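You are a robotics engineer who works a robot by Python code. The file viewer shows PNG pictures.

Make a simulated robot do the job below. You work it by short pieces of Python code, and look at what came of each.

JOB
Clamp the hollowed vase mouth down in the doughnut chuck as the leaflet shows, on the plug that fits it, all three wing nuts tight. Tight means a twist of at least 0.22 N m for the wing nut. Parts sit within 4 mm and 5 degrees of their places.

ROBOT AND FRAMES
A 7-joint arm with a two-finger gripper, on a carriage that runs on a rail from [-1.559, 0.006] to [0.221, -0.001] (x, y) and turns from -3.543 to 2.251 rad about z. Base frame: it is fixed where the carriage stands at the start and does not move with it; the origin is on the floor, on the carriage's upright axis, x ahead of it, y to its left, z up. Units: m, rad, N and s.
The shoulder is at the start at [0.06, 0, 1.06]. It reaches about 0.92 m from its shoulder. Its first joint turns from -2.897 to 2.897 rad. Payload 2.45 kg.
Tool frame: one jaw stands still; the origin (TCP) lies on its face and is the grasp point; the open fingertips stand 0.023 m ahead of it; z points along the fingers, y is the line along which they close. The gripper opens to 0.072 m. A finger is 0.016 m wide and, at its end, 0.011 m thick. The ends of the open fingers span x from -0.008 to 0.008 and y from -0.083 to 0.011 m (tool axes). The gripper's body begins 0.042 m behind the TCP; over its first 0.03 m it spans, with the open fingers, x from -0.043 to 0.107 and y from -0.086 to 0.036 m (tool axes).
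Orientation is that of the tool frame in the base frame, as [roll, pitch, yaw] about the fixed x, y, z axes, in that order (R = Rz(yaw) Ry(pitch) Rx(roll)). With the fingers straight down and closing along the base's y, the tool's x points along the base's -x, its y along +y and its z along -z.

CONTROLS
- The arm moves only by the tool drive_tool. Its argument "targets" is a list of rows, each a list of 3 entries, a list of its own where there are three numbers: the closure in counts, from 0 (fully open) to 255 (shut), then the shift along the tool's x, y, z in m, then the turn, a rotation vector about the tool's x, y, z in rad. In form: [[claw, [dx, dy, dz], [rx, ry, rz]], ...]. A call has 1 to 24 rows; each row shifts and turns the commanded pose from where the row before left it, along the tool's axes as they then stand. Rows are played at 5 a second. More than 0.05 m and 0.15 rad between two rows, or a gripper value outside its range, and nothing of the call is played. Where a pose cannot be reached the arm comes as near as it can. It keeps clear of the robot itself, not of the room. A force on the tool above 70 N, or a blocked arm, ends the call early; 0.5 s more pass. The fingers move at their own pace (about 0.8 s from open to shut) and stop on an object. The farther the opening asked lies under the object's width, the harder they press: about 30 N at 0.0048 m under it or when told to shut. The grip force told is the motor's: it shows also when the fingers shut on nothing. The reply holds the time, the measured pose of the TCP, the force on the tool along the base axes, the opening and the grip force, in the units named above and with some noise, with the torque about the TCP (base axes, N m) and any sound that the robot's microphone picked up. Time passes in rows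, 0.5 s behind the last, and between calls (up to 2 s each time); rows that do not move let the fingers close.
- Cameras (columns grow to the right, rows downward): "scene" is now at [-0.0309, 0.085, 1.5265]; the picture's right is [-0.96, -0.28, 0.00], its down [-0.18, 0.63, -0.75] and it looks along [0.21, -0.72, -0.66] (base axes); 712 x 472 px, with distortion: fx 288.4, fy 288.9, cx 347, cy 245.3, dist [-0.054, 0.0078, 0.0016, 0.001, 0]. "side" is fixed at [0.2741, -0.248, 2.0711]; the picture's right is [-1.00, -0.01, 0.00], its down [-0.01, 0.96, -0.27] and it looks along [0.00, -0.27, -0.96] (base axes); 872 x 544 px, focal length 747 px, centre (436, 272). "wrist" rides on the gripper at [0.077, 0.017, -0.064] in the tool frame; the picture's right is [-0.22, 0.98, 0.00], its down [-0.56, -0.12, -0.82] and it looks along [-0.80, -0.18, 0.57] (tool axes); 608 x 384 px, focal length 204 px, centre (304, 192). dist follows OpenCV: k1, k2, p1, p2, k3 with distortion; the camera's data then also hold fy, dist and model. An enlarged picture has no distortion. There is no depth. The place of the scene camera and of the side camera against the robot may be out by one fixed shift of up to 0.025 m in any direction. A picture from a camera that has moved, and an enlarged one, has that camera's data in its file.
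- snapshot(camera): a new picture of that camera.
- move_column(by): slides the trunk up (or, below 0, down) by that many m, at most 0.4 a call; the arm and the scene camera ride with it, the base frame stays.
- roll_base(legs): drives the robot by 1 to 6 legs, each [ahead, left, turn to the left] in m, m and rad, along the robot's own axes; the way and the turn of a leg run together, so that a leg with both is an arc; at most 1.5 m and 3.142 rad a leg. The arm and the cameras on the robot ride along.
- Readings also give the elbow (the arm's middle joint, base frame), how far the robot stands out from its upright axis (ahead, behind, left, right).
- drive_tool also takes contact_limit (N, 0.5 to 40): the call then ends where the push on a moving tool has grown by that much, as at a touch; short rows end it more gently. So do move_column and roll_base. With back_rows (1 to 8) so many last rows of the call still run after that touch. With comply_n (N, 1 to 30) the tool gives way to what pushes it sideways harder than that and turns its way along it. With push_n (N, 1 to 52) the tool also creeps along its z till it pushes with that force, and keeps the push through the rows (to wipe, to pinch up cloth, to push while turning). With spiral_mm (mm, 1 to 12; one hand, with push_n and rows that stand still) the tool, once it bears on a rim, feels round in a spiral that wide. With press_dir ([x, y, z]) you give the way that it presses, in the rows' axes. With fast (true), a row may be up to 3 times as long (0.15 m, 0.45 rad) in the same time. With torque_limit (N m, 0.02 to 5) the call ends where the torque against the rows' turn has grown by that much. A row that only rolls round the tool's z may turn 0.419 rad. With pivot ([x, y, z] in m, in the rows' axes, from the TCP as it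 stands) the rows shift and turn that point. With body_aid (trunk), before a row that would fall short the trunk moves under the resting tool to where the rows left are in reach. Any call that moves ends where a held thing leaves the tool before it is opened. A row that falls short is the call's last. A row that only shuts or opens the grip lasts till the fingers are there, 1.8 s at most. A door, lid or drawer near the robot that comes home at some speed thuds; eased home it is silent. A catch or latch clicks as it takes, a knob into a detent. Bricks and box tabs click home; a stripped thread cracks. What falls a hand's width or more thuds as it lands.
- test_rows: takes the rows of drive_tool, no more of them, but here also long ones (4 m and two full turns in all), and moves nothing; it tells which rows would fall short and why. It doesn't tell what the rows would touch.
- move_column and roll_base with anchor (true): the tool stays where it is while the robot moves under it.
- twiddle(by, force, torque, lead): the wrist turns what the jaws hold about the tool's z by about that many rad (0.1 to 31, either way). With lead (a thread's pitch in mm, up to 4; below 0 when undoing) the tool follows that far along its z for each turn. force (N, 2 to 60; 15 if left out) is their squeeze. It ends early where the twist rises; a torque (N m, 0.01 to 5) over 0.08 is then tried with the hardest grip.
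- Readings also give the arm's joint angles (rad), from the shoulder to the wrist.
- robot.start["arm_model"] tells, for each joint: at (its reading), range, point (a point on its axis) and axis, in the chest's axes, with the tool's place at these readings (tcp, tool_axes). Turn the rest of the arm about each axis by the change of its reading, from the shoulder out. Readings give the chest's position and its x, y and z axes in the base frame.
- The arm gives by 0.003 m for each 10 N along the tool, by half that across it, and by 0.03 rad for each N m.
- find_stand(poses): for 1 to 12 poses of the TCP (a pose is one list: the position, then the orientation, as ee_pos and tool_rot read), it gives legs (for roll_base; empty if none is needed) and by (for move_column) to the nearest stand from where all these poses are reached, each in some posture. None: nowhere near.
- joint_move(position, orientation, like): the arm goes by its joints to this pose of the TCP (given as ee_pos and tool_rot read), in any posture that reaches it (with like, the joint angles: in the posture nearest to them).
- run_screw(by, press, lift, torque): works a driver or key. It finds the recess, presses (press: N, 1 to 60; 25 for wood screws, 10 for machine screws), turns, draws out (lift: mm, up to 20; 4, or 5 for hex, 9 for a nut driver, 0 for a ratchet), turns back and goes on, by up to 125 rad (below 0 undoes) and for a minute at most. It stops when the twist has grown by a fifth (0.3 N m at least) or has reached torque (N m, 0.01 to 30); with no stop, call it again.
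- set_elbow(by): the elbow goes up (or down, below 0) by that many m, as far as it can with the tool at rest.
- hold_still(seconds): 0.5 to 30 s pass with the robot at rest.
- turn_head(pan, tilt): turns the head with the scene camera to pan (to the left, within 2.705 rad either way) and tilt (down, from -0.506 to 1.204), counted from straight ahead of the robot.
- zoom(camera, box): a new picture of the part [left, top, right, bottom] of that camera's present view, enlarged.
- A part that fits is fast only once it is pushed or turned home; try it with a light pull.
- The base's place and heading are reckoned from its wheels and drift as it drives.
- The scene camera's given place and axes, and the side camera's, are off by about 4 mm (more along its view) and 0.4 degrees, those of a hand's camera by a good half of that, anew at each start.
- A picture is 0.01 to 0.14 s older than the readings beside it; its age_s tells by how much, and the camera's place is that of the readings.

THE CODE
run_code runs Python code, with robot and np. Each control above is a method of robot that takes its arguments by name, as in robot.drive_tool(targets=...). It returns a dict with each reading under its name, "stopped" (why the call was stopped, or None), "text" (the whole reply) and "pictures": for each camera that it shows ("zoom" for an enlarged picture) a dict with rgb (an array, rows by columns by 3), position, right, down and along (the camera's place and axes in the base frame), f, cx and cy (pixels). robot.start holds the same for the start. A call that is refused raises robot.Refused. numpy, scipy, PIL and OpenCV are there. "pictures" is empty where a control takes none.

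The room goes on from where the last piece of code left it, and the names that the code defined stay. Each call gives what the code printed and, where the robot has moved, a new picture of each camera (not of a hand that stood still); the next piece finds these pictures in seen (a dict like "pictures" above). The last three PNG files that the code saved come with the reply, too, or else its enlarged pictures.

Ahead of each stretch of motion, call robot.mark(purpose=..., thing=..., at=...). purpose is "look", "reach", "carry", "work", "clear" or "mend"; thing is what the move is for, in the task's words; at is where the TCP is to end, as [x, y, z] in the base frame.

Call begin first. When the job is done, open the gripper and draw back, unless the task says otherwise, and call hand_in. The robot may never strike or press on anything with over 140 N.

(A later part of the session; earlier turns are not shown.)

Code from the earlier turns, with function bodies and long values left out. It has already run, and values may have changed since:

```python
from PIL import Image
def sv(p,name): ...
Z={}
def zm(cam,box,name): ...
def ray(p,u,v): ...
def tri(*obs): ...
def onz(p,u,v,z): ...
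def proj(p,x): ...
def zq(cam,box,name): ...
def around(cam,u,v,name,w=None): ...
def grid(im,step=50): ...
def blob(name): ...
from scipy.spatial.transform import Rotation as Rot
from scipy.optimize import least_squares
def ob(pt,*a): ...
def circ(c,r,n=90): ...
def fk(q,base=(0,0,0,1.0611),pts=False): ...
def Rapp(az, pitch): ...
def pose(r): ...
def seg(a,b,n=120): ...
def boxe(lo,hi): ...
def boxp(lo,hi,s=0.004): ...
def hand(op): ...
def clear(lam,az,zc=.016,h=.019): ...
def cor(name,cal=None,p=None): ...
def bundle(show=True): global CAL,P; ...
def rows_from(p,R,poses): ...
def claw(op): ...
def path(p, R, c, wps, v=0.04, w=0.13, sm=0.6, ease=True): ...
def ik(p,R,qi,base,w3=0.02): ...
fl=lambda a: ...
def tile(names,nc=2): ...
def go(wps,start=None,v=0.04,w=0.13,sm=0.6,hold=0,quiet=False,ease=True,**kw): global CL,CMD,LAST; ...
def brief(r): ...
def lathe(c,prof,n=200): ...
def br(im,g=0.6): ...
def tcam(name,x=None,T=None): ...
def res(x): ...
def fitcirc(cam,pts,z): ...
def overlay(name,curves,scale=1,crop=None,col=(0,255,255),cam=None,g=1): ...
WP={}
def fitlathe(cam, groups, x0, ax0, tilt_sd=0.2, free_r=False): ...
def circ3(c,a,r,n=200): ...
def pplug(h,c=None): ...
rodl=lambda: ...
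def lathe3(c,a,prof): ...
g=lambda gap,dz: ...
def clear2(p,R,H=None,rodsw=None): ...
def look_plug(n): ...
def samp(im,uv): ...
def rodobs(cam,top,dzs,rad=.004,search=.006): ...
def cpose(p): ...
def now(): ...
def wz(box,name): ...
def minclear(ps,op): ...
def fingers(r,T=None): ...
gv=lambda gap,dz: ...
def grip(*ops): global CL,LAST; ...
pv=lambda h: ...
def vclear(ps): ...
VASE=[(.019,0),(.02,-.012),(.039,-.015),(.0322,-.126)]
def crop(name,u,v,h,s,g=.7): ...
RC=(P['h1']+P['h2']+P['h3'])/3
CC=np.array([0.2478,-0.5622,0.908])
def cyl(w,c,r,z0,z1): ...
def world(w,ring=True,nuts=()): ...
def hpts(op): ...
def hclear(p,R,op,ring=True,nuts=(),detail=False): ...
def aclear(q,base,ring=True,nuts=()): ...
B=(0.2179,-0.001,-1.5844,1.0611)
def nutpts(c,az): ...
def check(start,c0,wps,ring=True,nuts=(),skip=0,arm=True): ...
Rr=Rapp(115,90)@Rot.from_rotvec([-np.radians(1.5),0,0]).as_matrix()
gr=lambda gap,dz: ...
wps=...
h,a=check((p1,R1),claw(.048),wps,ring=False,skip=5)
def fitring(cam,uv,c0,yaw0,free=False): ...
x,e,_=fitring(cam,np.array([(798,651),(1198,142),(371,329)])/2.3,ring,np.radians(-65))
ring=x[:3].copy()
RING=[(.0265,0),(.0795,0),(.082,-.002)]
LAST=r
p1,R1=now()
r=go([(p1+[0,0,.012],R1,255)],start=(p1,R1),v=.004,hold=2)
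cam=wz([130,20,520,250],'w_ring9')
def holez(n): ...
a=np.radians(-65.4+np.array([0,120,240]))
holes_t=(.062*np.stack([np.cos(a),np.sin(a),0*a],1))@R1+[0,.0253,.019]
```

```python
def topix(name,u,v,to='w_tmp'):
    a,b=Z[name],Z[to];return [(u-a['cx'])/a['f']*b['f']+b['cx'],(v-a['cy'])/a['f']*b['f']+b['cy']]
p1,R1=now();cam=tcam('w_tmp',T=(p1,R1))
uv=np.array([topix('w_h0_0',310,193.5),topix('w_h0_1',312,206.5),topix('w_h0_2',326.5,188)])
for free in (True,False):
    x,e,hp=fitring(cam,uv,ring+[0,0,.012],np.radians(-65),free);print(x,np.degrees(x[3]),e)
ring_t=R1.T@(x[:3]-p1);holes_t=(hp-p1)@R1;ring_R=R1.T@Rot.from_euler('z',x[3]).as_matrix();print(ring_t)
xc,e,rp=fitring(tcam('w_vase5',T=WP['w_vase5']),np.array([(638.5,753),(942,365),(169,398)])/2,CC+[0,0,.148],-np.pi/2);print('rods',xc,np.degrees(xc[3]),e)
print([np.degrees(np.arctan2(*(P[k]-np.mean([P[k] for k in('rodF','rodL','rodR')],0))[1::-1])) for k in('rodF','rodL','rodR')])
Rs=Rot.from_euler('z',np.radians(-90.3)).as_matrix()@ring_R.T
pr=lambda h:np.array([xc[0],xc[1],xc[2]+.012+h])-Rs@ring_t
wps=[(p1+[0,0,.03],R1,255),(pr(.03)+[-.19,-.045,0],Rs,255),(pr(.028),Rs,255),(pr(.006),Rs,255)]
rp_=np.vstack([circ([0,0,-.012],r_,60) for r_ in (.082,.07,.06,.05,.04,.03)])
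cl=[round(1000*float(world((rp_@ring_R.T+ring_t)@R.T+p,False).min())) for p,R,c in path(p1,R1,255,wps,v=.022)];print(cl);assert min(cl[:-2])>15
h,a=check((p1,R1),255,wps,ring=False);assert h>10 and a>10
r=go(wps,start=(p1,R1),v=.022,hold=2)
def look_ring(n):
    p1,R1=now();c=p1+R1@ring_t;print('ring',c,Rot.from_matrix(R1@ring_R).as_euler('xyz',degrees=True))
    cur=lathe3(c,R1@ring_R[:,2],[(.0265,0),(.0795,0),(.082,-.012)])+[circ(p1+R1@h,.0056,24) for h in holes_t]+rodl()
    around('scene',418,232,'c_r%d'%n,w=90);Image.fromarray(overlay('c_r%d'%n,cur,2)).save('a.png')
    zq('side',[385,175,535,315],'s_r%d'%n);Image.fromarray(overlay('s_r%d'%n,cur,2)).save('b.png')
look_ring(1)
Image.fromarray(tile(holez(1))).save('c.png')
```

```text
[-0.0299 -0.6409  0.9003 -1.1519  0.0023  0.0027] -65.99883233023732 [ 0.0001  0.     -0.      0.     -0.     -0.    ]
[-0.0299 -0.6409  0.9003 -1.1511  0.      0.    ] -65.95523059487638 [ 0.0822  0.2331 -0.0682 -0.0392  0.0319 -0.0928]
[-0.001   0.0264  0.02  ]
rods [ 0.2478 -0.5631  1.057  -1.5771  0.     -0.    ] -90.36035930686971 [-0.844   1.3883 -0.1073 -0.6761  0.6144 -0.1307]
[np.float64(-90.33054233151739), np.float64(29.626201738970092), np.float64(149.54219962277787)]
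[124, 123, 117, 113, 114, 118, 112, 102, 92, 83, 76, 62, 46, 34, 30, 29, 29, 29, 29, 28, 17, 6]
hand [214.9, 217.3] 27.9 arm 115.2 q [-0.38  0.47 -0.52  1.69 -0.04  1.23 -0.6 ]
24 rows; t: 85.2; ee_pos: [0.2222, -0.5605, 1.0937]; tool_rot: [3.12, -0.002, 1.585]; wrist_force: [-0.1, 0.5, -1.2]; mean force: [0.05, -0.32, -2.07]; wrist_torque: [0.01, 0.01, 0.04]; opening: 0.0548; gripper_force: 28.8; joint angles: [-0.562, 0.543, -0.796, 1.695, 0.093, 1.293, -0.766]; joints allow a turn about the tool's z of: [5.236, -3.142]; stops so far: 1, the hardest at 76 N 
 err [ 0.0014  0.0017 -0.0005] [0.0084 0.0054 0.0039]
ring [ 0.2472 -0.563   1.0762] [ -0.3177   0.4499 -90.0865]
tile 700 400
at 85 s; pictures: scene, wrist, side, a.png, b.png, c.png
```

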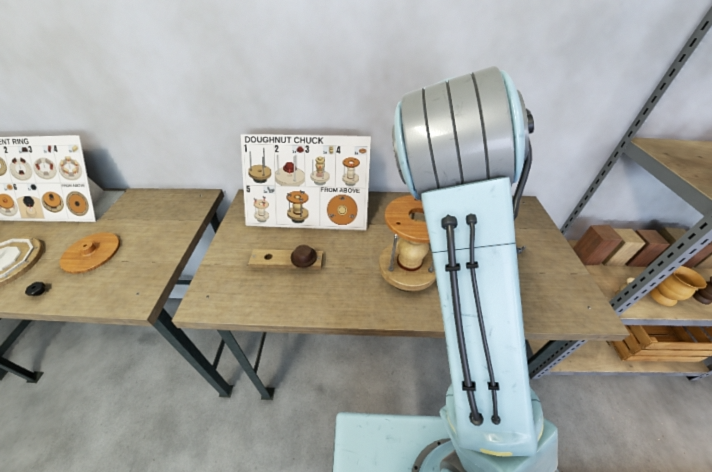

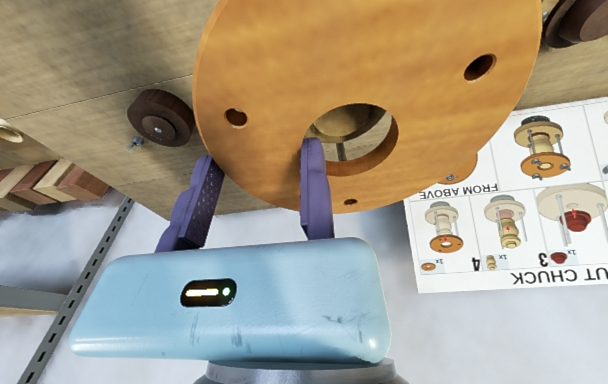

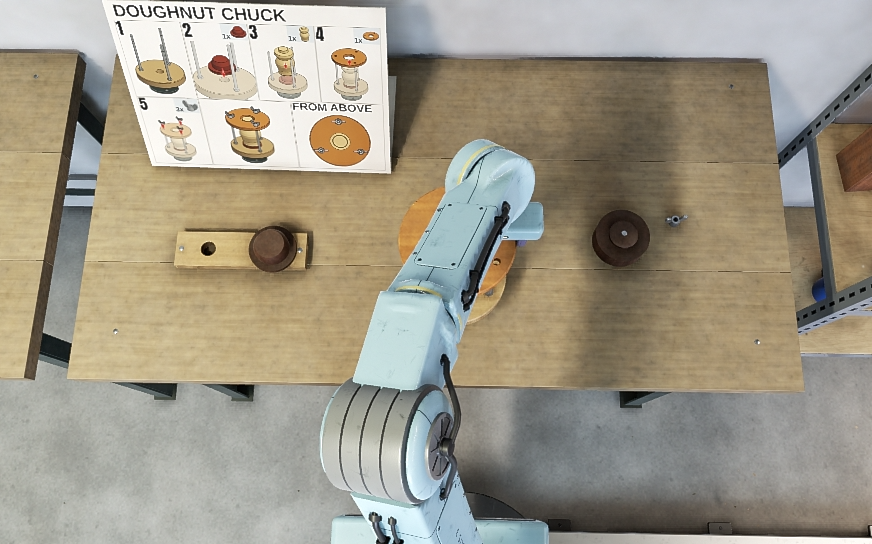

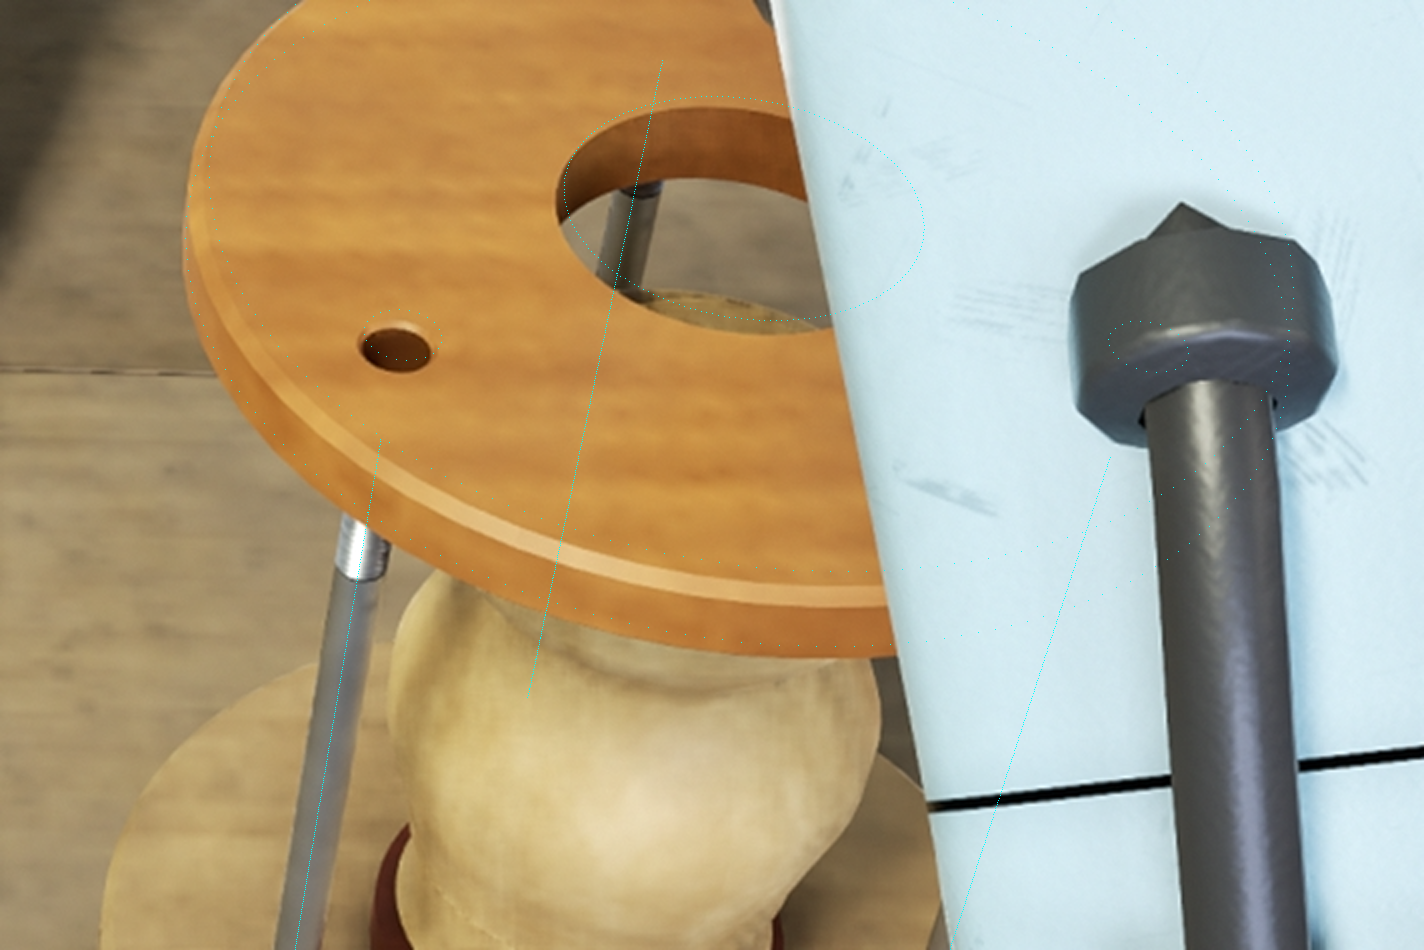

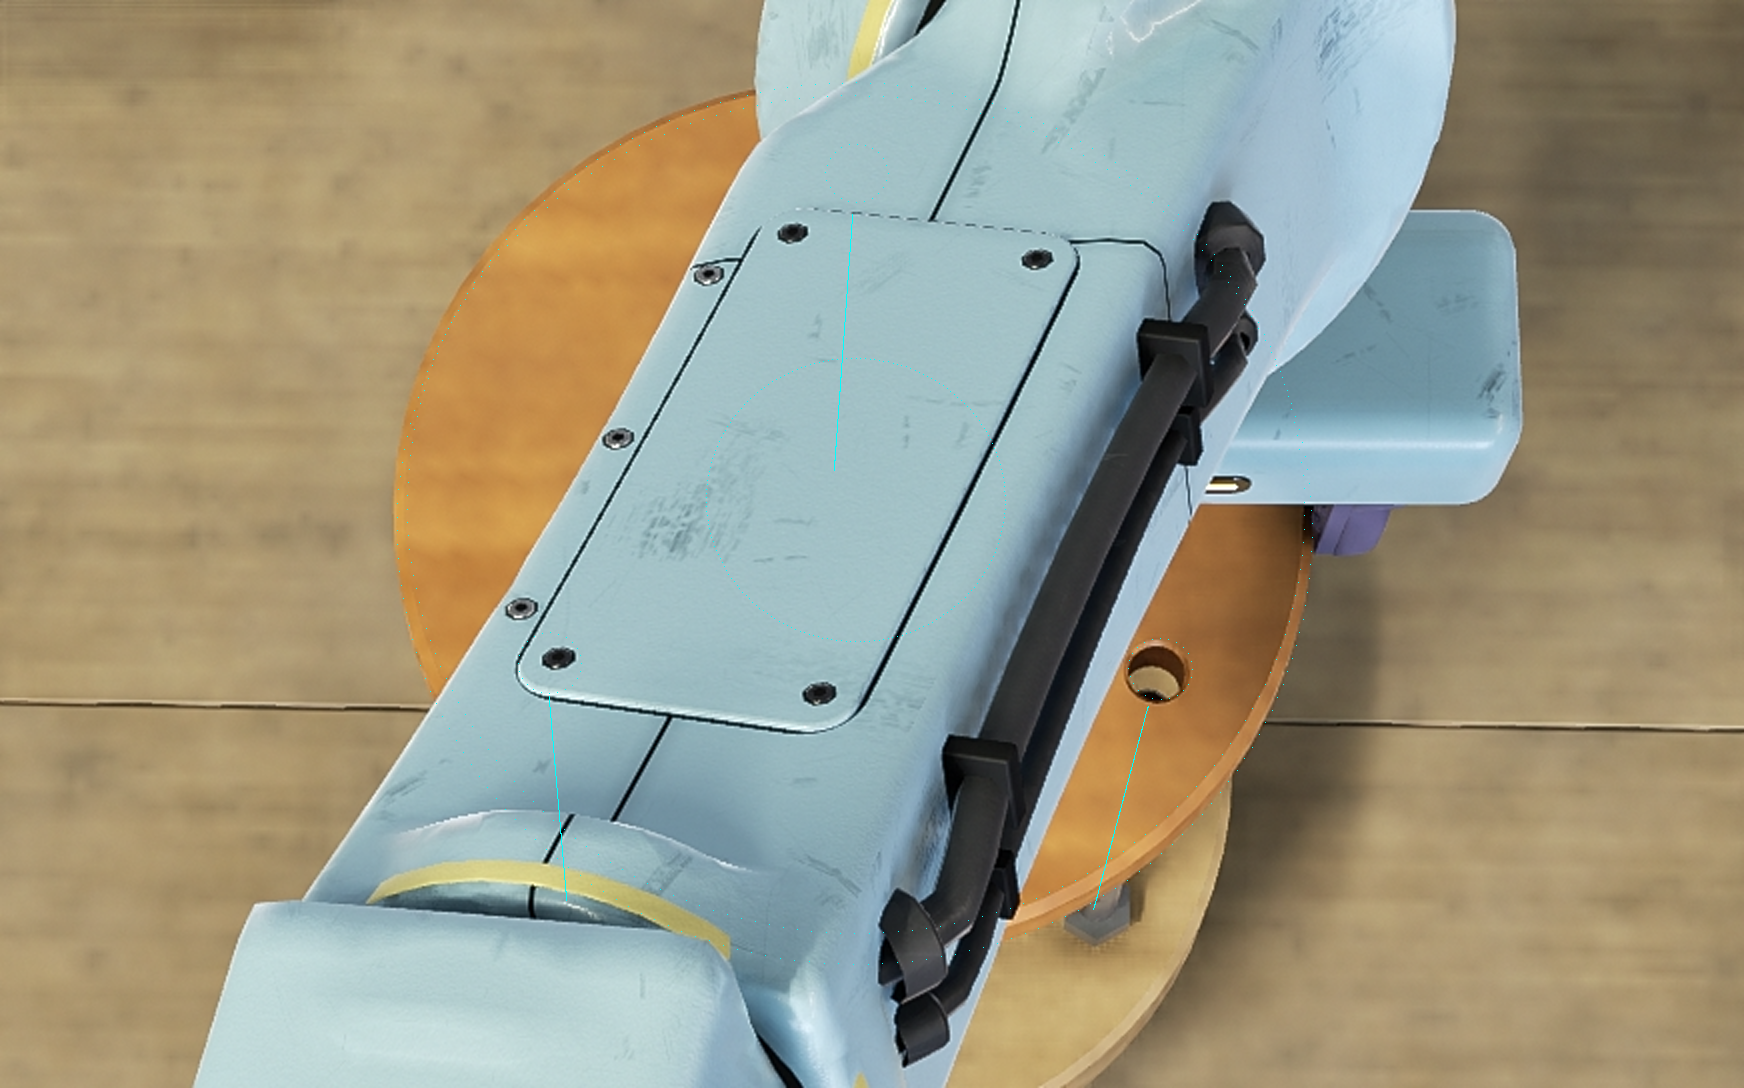

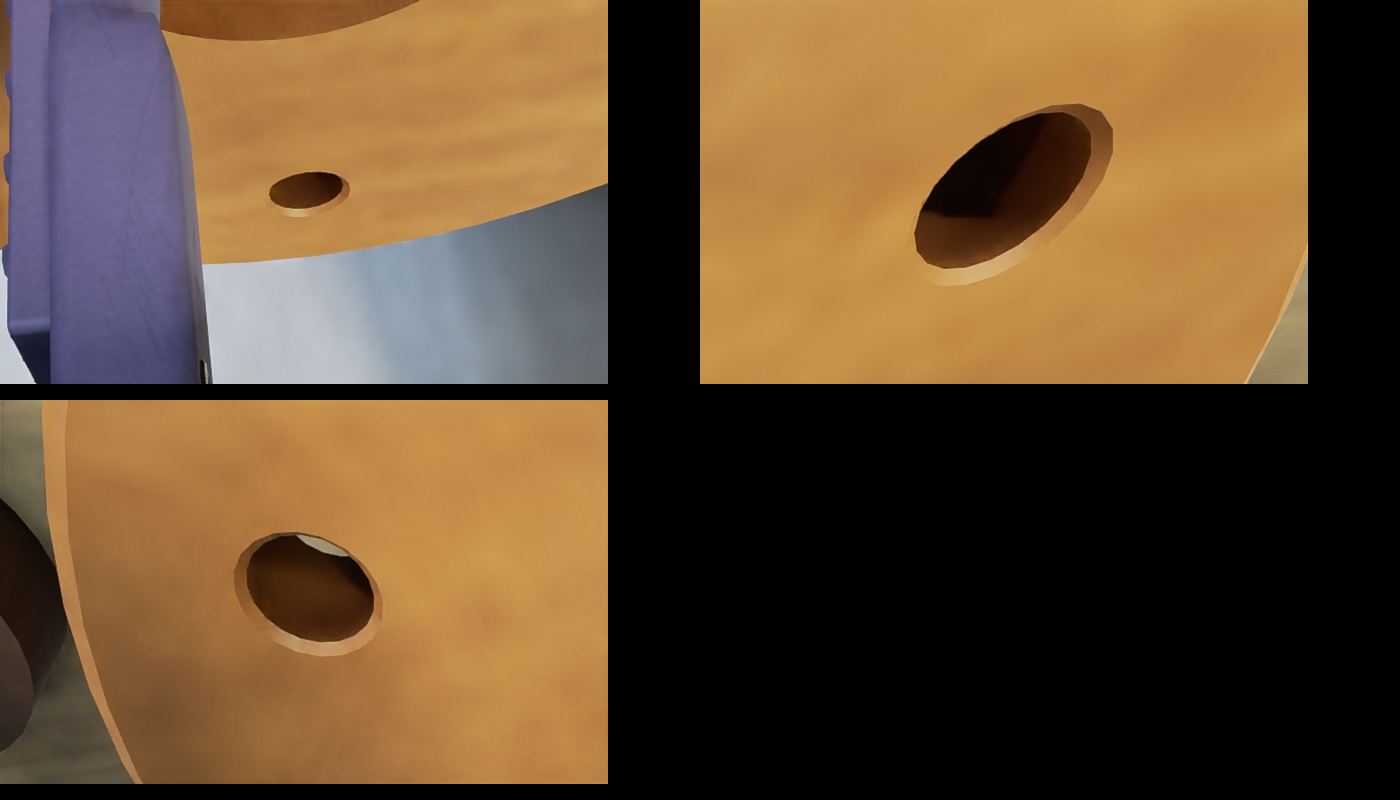

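```python
def fit2(obs,c0,tilt):
    def pts(x):
        a=x[3]+np.radians([0,120,240]);return np.vstack([x[:3]+(.062*np.stack([np.cos(a),np.sin(a),0*a],1))@tilt.T,x[:3]])
    s=least_squares(lambda x:np.concatenate([proj(cor(n),pts(x)[i])-[u,v] for n,i,u,v in obs]),np.r_[c0,-1.575],x_scale=.001);return s.x,np.degrees(s.x[3]),s.fun
print(fit2([('s_seat',0,621/1.6,81/1.6),('s_seat',1,377.5/1.6,465/1.6),('s_seat',2,855/1.6,473/1.6),('c_vase7',1,518/2,214/2),('c_vase7',2,1117/2,228/2)],CC+[0,0,.148],np.eye(3)))
p1,R1=now();tl=R1@ring_R@Rot.from_euler('z',np.pi/2).as_matrix()
print(fit2([('s_r1',2,1157/2,671/2),('c_r1',1,397/2,348/2)],CC+[0,0,.168],tl))
G=[(.082,-.002,np.array([(394,505),(408,395),(470,265),(560,177),(660,119),(750,91),(408,625),(438,690),(1310,550),(1290,665),(1230,782)])/2)]
for z in (1.072,1.074):print(fitcirc(cor('s_r1'),G[0][2],z-.002),fitcirc(cor('c_r1'),np.array([(555,205),(600,133),(700,106),(790,115),(600,278),(700,325),(770,334),(830,327)])/2,z))
```

```text
(array([ 0.2477, -0.5621,  1.0564, -1.5789]), np.float64(-90.46236737498218), array([-0.1618, -0.5449, -0.4742,  0.2105,  0.8375,  0.2899,  0.1139,
       -0.1782, -0.3207,  0.2594]))
(array([ 0.2476, -0.5636,  1.0732, -1.5715]), np.float64(-90.04300371664142), array([ 0., -0., -0., -0.]))
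(array([ 0.2473, -0.5635,  1.07  ]), 0.08222, 0.00054) (array([ 0.2468, -0.5657,  1.072 ]), 0.02702, 0.00024)
(array([ 0.2474, -0.5628,  1.072 ]), 0.08205, 0.00054) (array([ 0.2475, -0.5632,  1.074 ]), 0.02689, 0.00024)
at 85 s; pictures: none, as the robot has not moved
```

```python
p1,R1=now();c=p1+R1@ring_t
Rs=Rot.from_euler('z',np.radians(-90.42)).as_matrix()@ring_R.T
t1=c+[.0002,.0011,-.003]-Rs@ring_t
r=go([(t1,Rs,255),(t1+[0,0,-.028],Rs,255)],start=(p1,R1),v=.0018,contact_limit=3)
look_ring(2)
```

```text
19 rows; t: 89.4; ee_pos: [0.2219, -0.5593, 1.0673]; tool_rot: [3.111, 0.006, 1.578]; wrist_force: [0.0, 0.4, -0.1]; wrist_torque: [0.01, 0.03, -0.01]; opening: 0.0548; gripper_force: 28.3; joint angles: [-0.548, 0.567, -0.775, 1.745, 0.161, 1.206, -0.763]; joints allow a turn about the tool's z of: [5.236, -3.316]; stops so far: 1, the hardest at 76 N; stopped in row 18: the force on the tool changed by as much as was asked; the commanded pose now lies on the row's line, as far along as the tool got 
 err [0.0014 0.0017 0.0028] [ 0.0005 -0.0037 -0.0009]
ring [ 0.247  -0.5626  1.049 ] [  0.2118   0.0155 -90.5759]
at 89 s; pictures: scene, wrist, side, a.png, b.png
```

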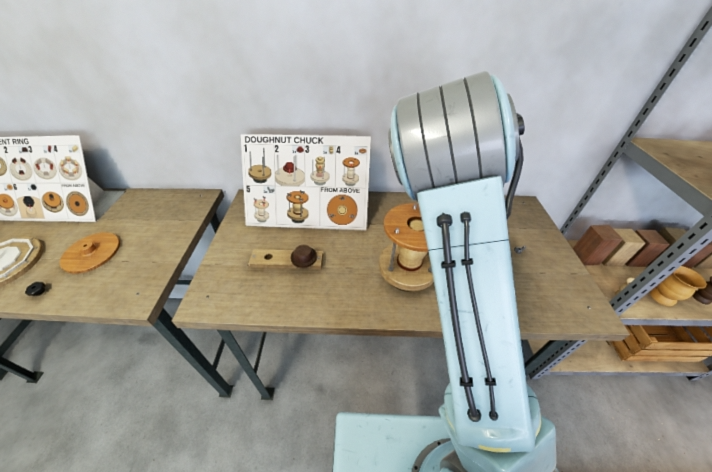

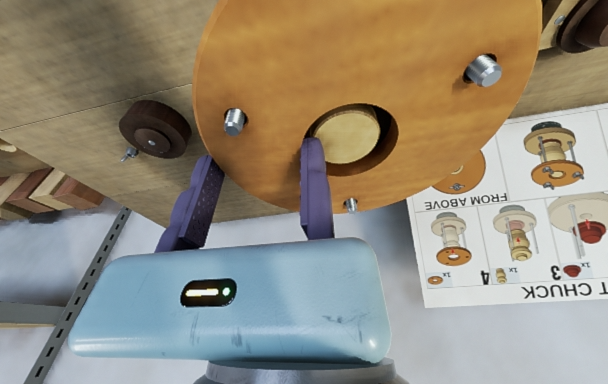

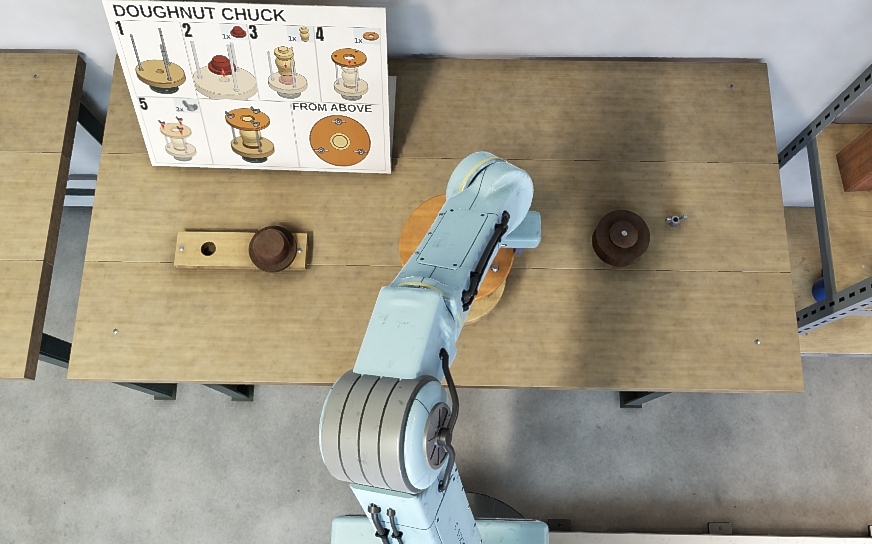

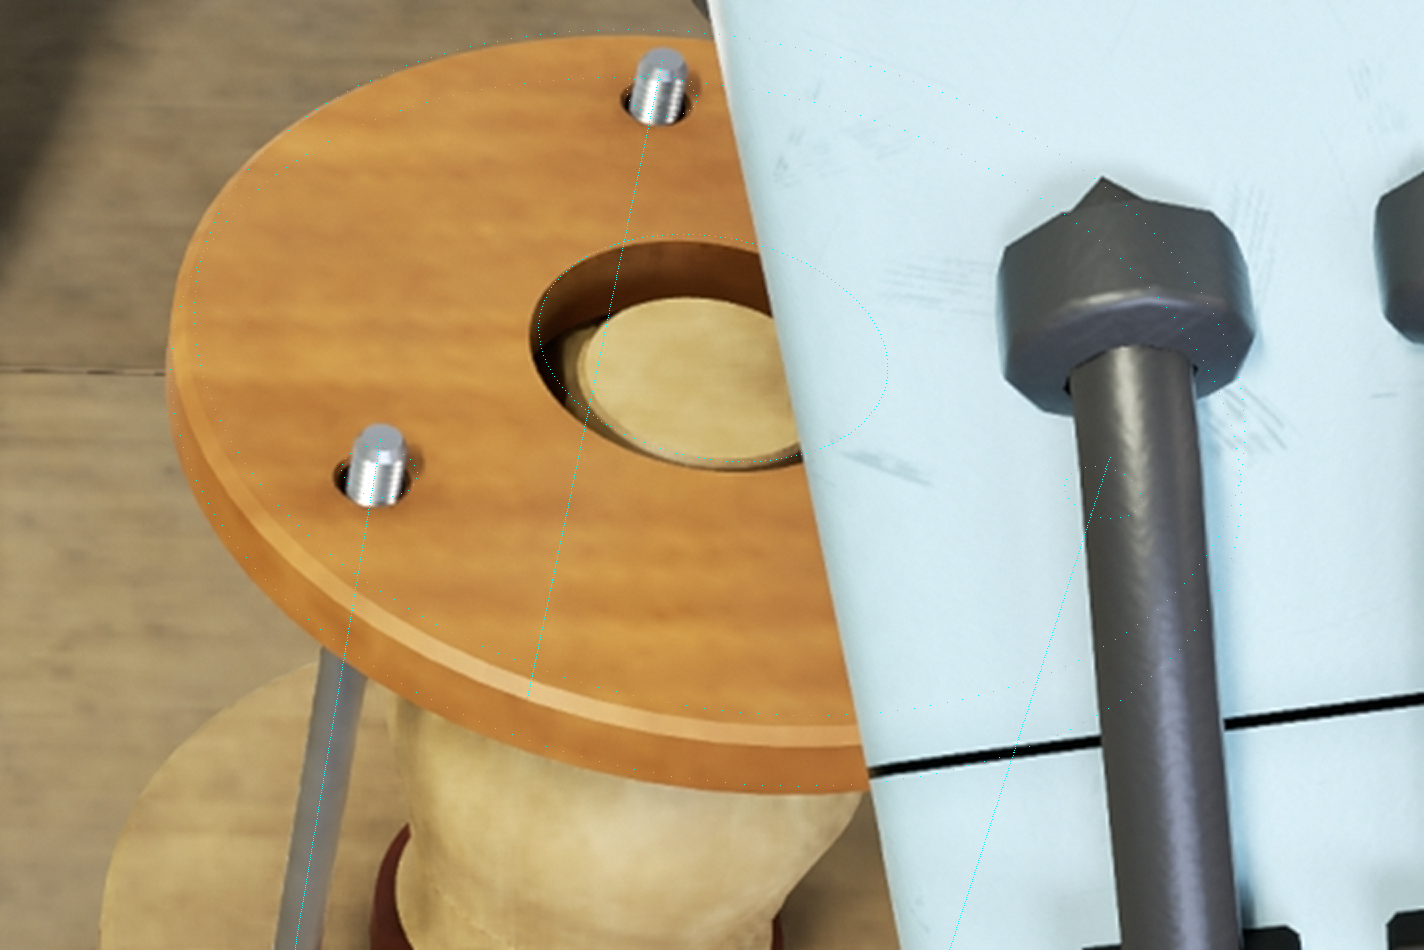

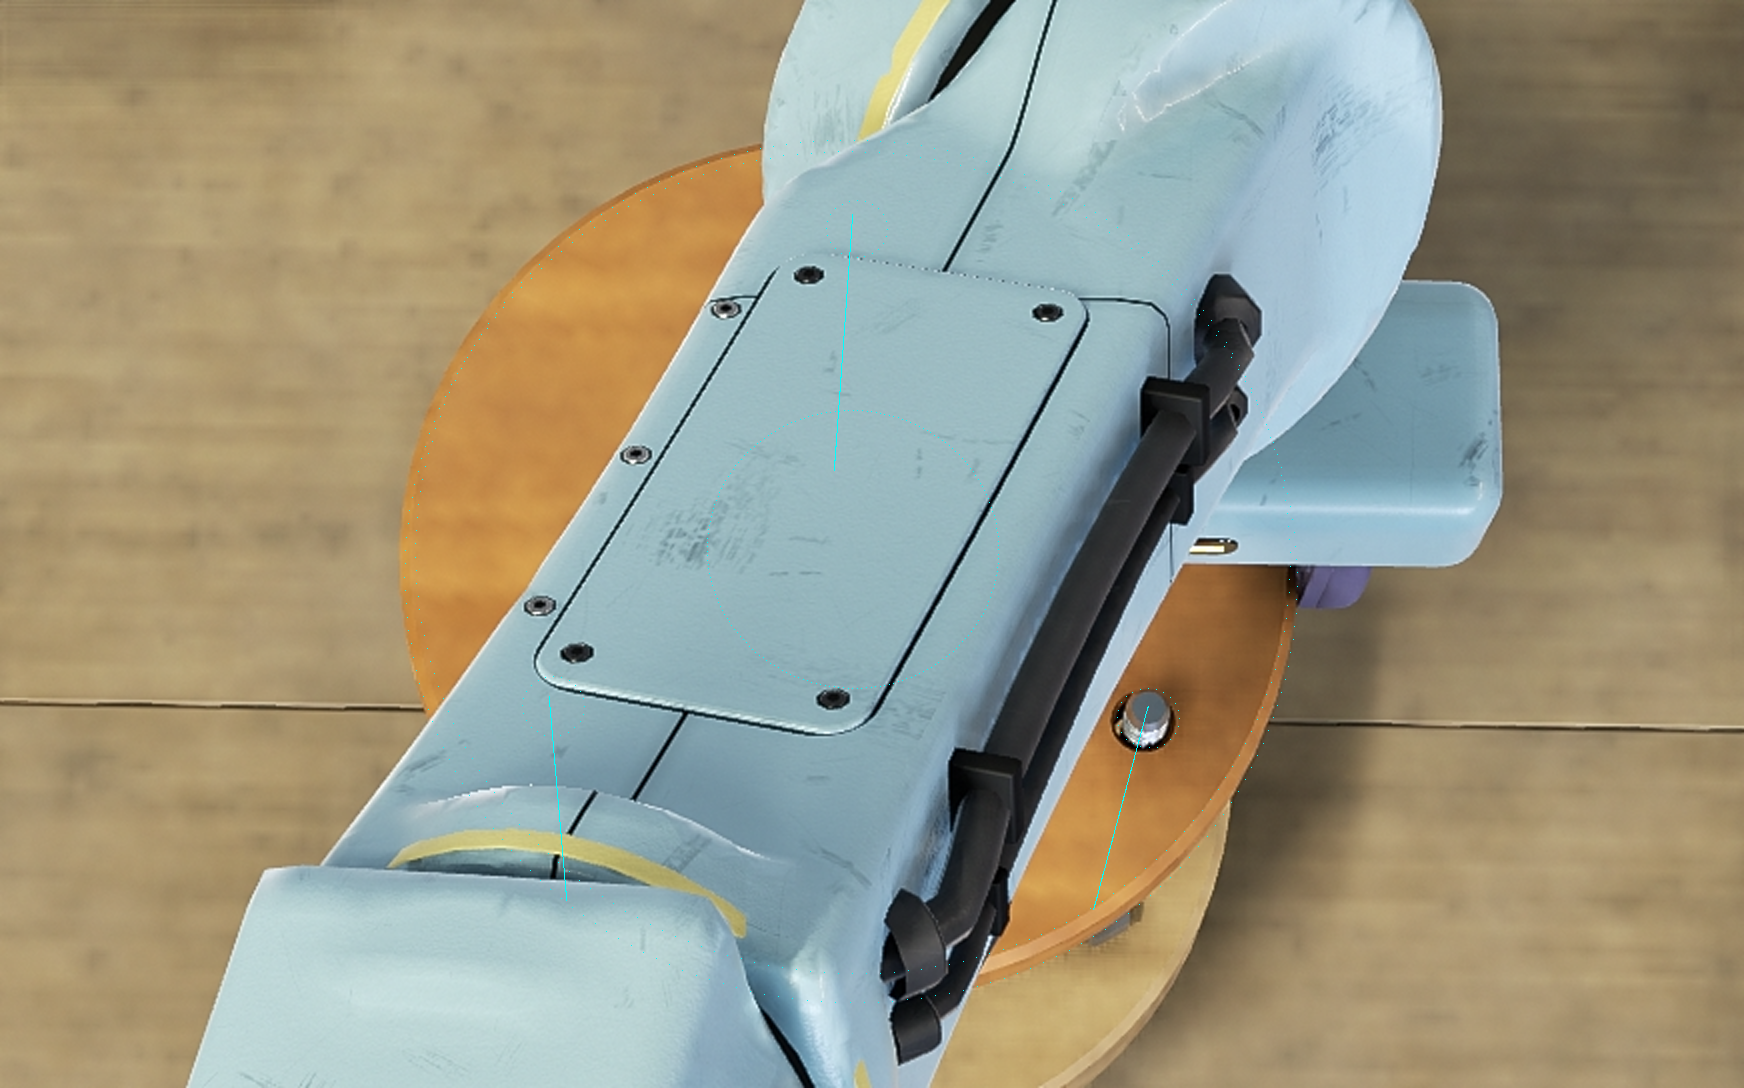

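```python
around('side',676,220,'s_n2')
Rn=Rapp(99,90);nut=np.array([-.1288,-.677,.841])
gn=lambda gap,dz:nut+[0,0,.007+dz]+Rn@[0,.0185+gap,-.023]
p1,R1=now()
wps=[(p1+R1[:,1]*.002+[0,0,.012],R1,claw(.061)),(p1+[0,0,.05],R1,claw(.061)),([.1,-.59,1.11],Rn,claw(.055)),(gn(.006,.09)+[.015,.01,0],Rn,claw(.05)),(gn(.006,.024),Rn,claw(.05))]
h,a=check((p1,R1),claw(.061),wps,ring=True,skip=5);assert h>12 and a>12
robot.mark(purpose='clear',thing='doughnut ring',at=fl(wps[1][0]))
r=robot.drive_tool(targets=[[claw(.061),[0,0,0],[0,0,0]],[claw(.061),[0,.0012,-.0005],[0,0,0]]]);LAST=r;CL=claw(.061);print(brief(r))
robot.mark(purpose='reach',thing='wing nut',at=fl(gn(0,0)))
r=go(wps,start=now(),v=.035,hold=1)
def nutmodel(c,az,R=None):
    R=Rot.from_euler('z',np.radians(az)).as_matrix() if R is None else R
    out=[circ([0,0,.012],.0068,60),circ([0,0,.012],.004,40),circ([0,0,0],.009,60)]
    for s in (1,-1):
        for y in (-.0018,.0018):
            pl=np.array([(s*a,y,b) for a,b in WING]);out+=[seg(a,b,14) for a,b in zip(pl,pl[1:])]
    return [o@R.T+c for o in out]
WING=[(.0068,.012),(.012,.022),(.0175,.022),(.019,.0185),(.0155,.008),(.0085,.003)]
cam=wz([215,75,335,175],'w_n2a');print(WP['w_n2a'][0],wps[-1][0])
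Image.fromarray(overlay('w_n2a',nutmodel(nut,9)+fingers(LAST),2.3,cam=cam,g=.8,col=(255,0,0))).save('a.png')
zq('scene',[370,130,600,300],'c_arm');Image.fromarray(overlay('c_arm',lathe(CC+[0,0,.1345],RING)+rodl(),2)).save('b.png')
Image.fromarray(tile([overlay('w_nuts',[],2,cam=Z['w_nuts'],g=.7)[100:700],crop('s_n2',436,272,100,3)],1)).save('c.png')
```

```text
hand [5.5, 12.2, 19.9, 27.8, 35.3, 41.4, 43.7] 41.4 arm 93.5 q [ 0.2   1.26 -0.77  0.9   0.37  1.45 -1.41]
t: 90.3; ee_pos: [0.2218, -0.5585, 1.0664]; tool_rot: [3.11, 0.015, 1.577]; wrist_force: [-0.4, 0.5, 0.6]; wrist_torque: [0.01, -0.02, 0.03]; opening: 0.061; gripper_force: 0.0; joint angles: [-0.553, 0.562, -0.775, 1.751, 0.168, 1.192, -0.757]; joints allow a turn about the tool's z of: [5.236, -3.316]; stops so far: 1, the hardest at 76 N
17 rows; t: 94.0; ee_pos: [-0.1038, -0.6714, 0.892]; tool_rot: [3.141, -0.006, 1.735]; wrist_force: [-0.3, -0.5, 1.3]; wrist_torque: [0.0, 0.02, 0.02]; opening: 0.0509; gripper_force: 0.1; joint angles: [0.264, 1.211, -0.553, 0.892, 0.169, 1.377, -1.292]; joints allow a turn about the tool's z of: [4.887, -2.094]; stops so far: 1, the hardest at 76 N 
 err [ 0.0008  0.0018 -0.003 ] [0.006  0.0004 0.0071]
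[-0.1054 -0.6745  0.893 ] [-0.1046 -0.6732  0.895 ]
tile 1300 600
at 94 s; pictures: scene, wrist, side, a.png, b.png, c.png
```

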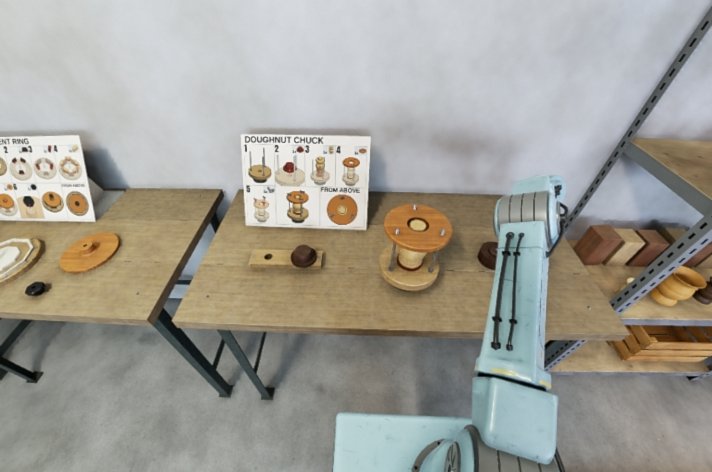

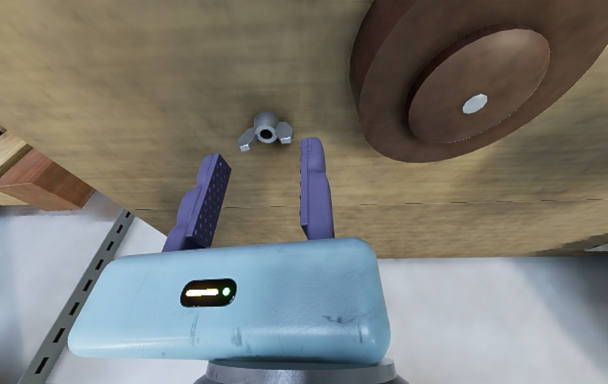

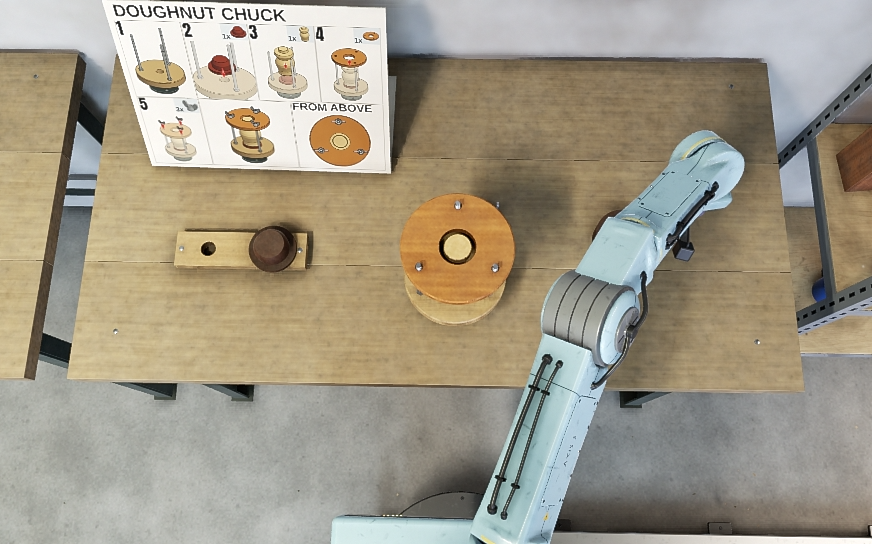

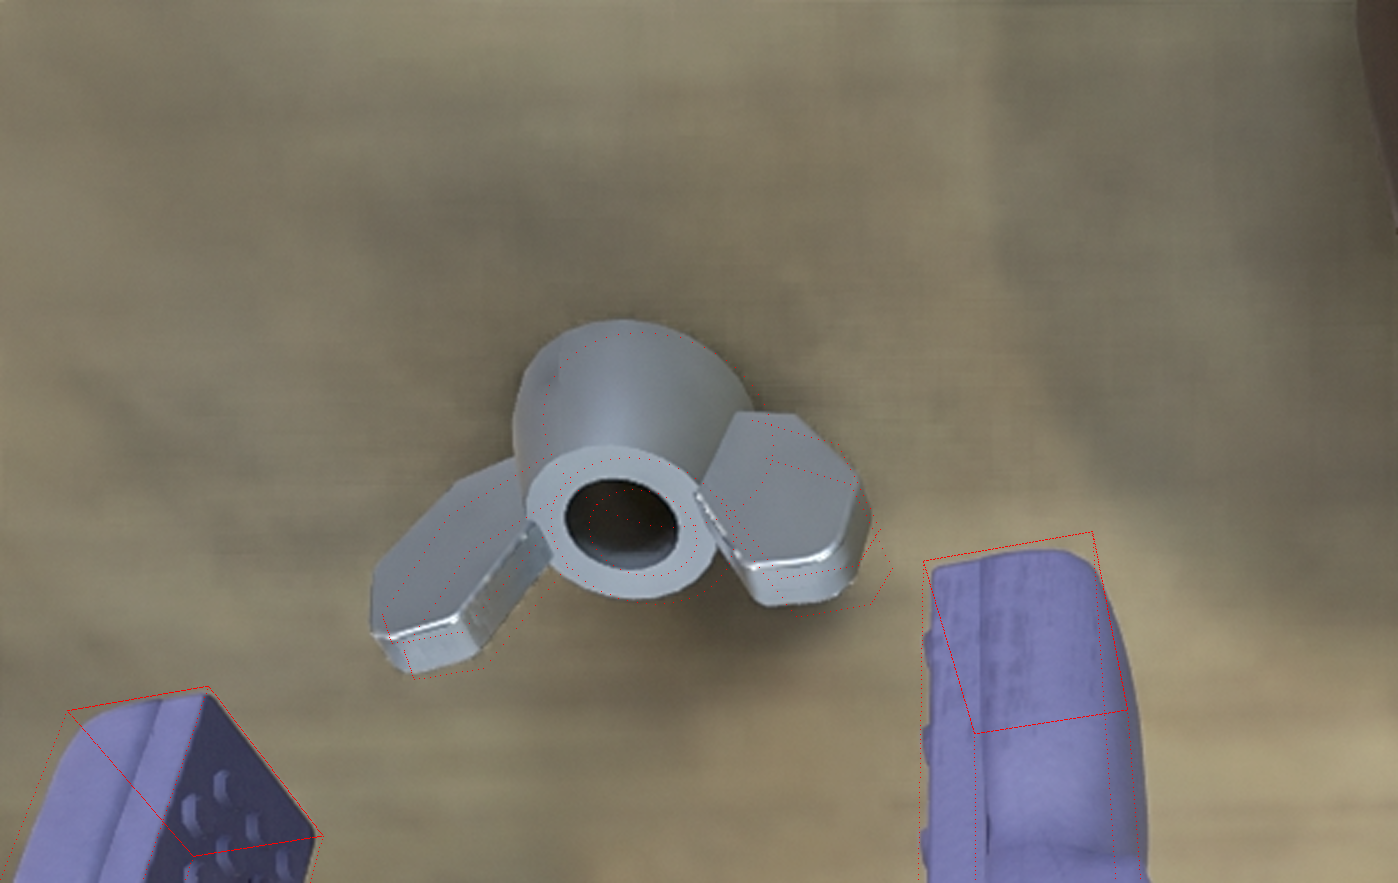

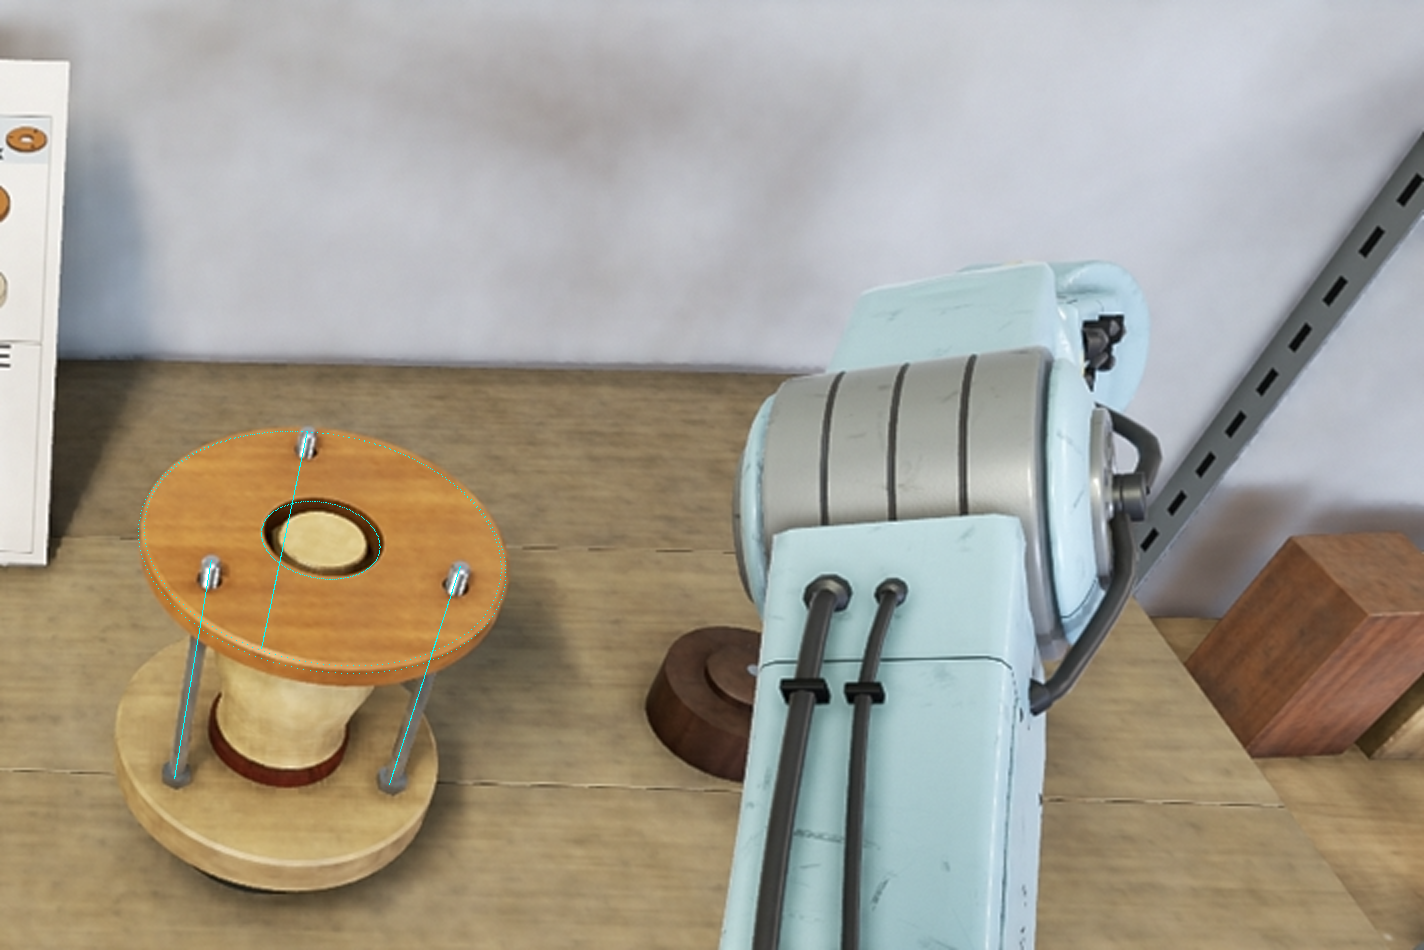

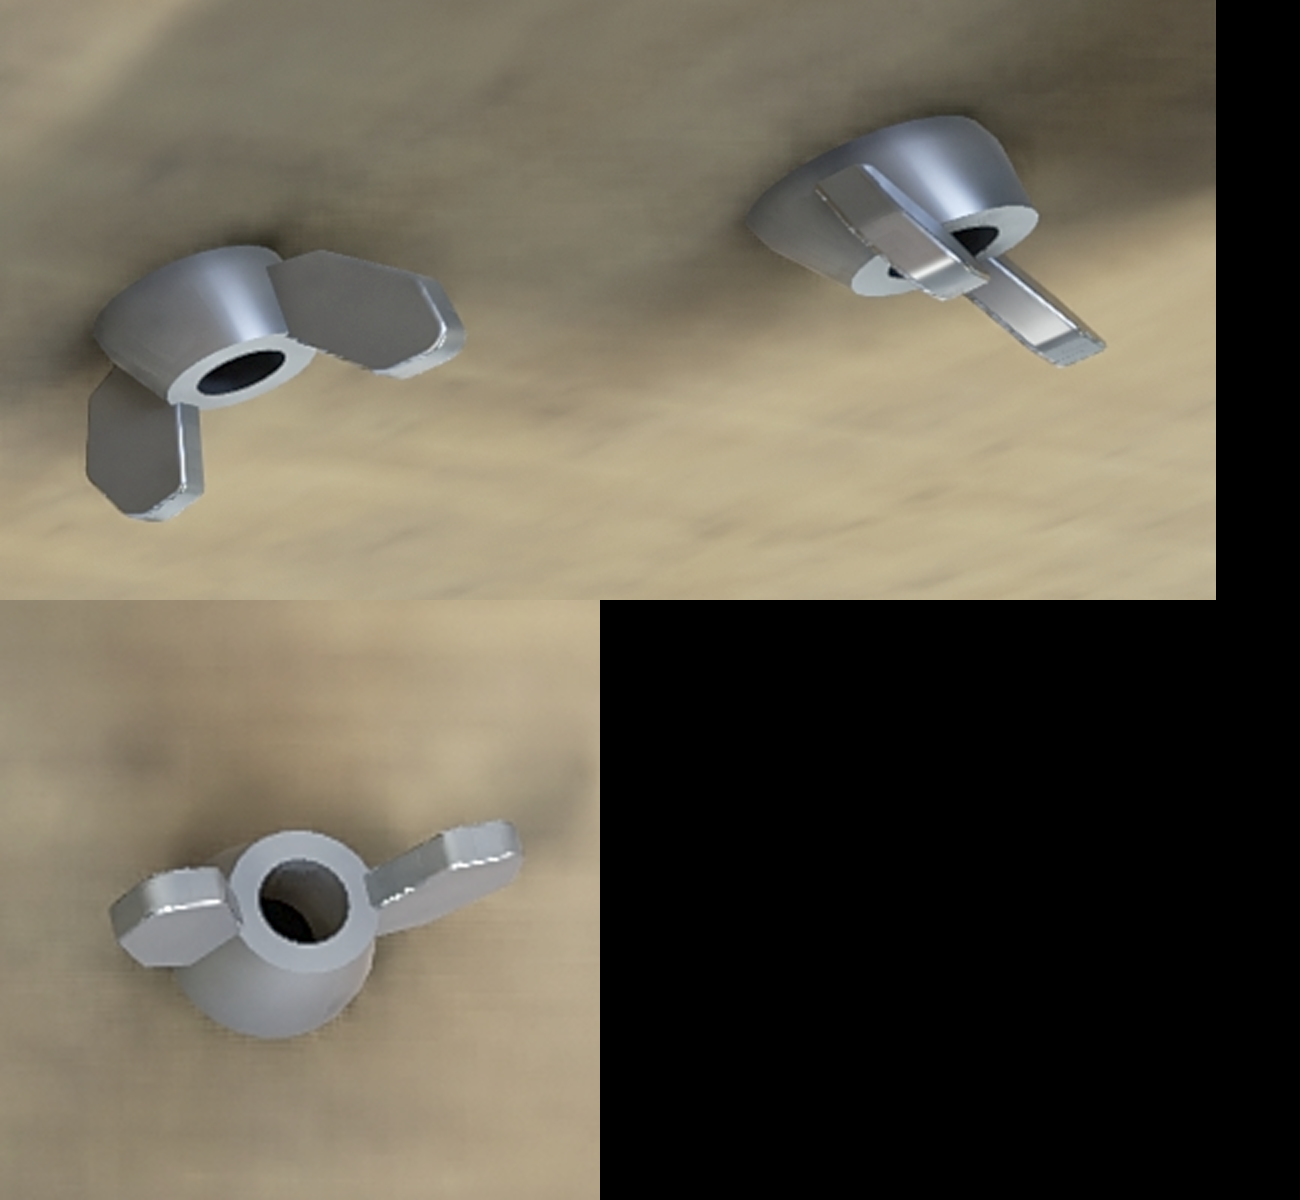

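```python
def nutfit(cam,hole,wl,wr,z):
    c=onz(cam,*hole,z);a=onz(cam,*wl,z+.0098);b=onz(cam,*wr,z+.0098)
    return c,round(float(np.degrees(np.arctan2(*(b-a)[1::-1]))),1),round(float(np.linalg.norm(b-a)),5),(a+b)/2-c
print(nutfit(cor('s_n2'),(336+304/3,172+301/3),(336+183/3,172+288/3),(336+478/3,172+244/3),.8506))
cam=tcam('w_n2a',T=WP['w_n2a'])
for z in (.851,.853):print(nutfit(cam,*(np.array([(622,523),(432,649),(797,582)])/2.3),z))
c,az,_,_=nutfit(cam,*(np.array([(622,523),(432,649),(797,582)])/2.3),.852)
nut=c-[0,0,.012];Rn=Rapp(az+90,90)
robot.mark(purpose='reach',thing='wing nut',at=fl(gn(0,0)))
r=go([(gn(.004,.008),Rn,claw(.047)),(gn(.002,0),Rn,claw(.045))],start=now(),v=.008,contact_limit=4,hold=1)
cam=wz([215,95,335,195],'w_n2b');p1,R1=now();print(p1,gn(.002,0),R1.T@(nut-p1))
WING=[(.0068,.012),(.012,.022),(.0175,.022),(.019,.0155),(.0125,.005),(.0085,.003)]
Image.fromarray(overlay('w_n2b',nutmodel(nut,az)+fingers(LAST),2.3,cam=cam,g=.8,col=(255,0,0))).save('a.png')
```

```text
(array([-0.1304, -0.6764,  0.8506]), -170.6, 0.02859, array([0.0005, 0.    , 0.0098]))
(array([-0.1307, -0.6775,  0.851 ]), 10.1, 0.02844, array([ 0.0002, -0.0006,  0.0098]))
(array([-0.1302, -0.6759,  0.853 ]), 10.1, 0.02788, array([ 0.0002, -0.0004,  0.0098]))
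5 rows; t: 95.5; ee_pos: [-0.1094, -0.671, 0.8691]; tool_rot: [-3.141, 0.0, 1.743]; wrist_force: [0.4, 0.3, 0.8]; wrist_torque: [-0.01, 0.0, 0.0]; opening: 0.0446; gripper_force: 0.1; joint angles: [0.276, 1.237, -0.534, 0.902, 0.194, 1.319, -1.293]; joints allow a turn about the tool's z of: [4.887, -2.094]; stops so far: 1, the hardest at 76 N 
 err [ 0.0009  0.0021 -0.0009] [-0.0001  0.0006 -0.0041]
[-0.1099 -0.6735  0.8708] [-0.1103 -0.6731  0.87  ] [ 0.0004 -0.0208  0.0308]
at 95 s; pictures: scene, wrist, side, a.png
```

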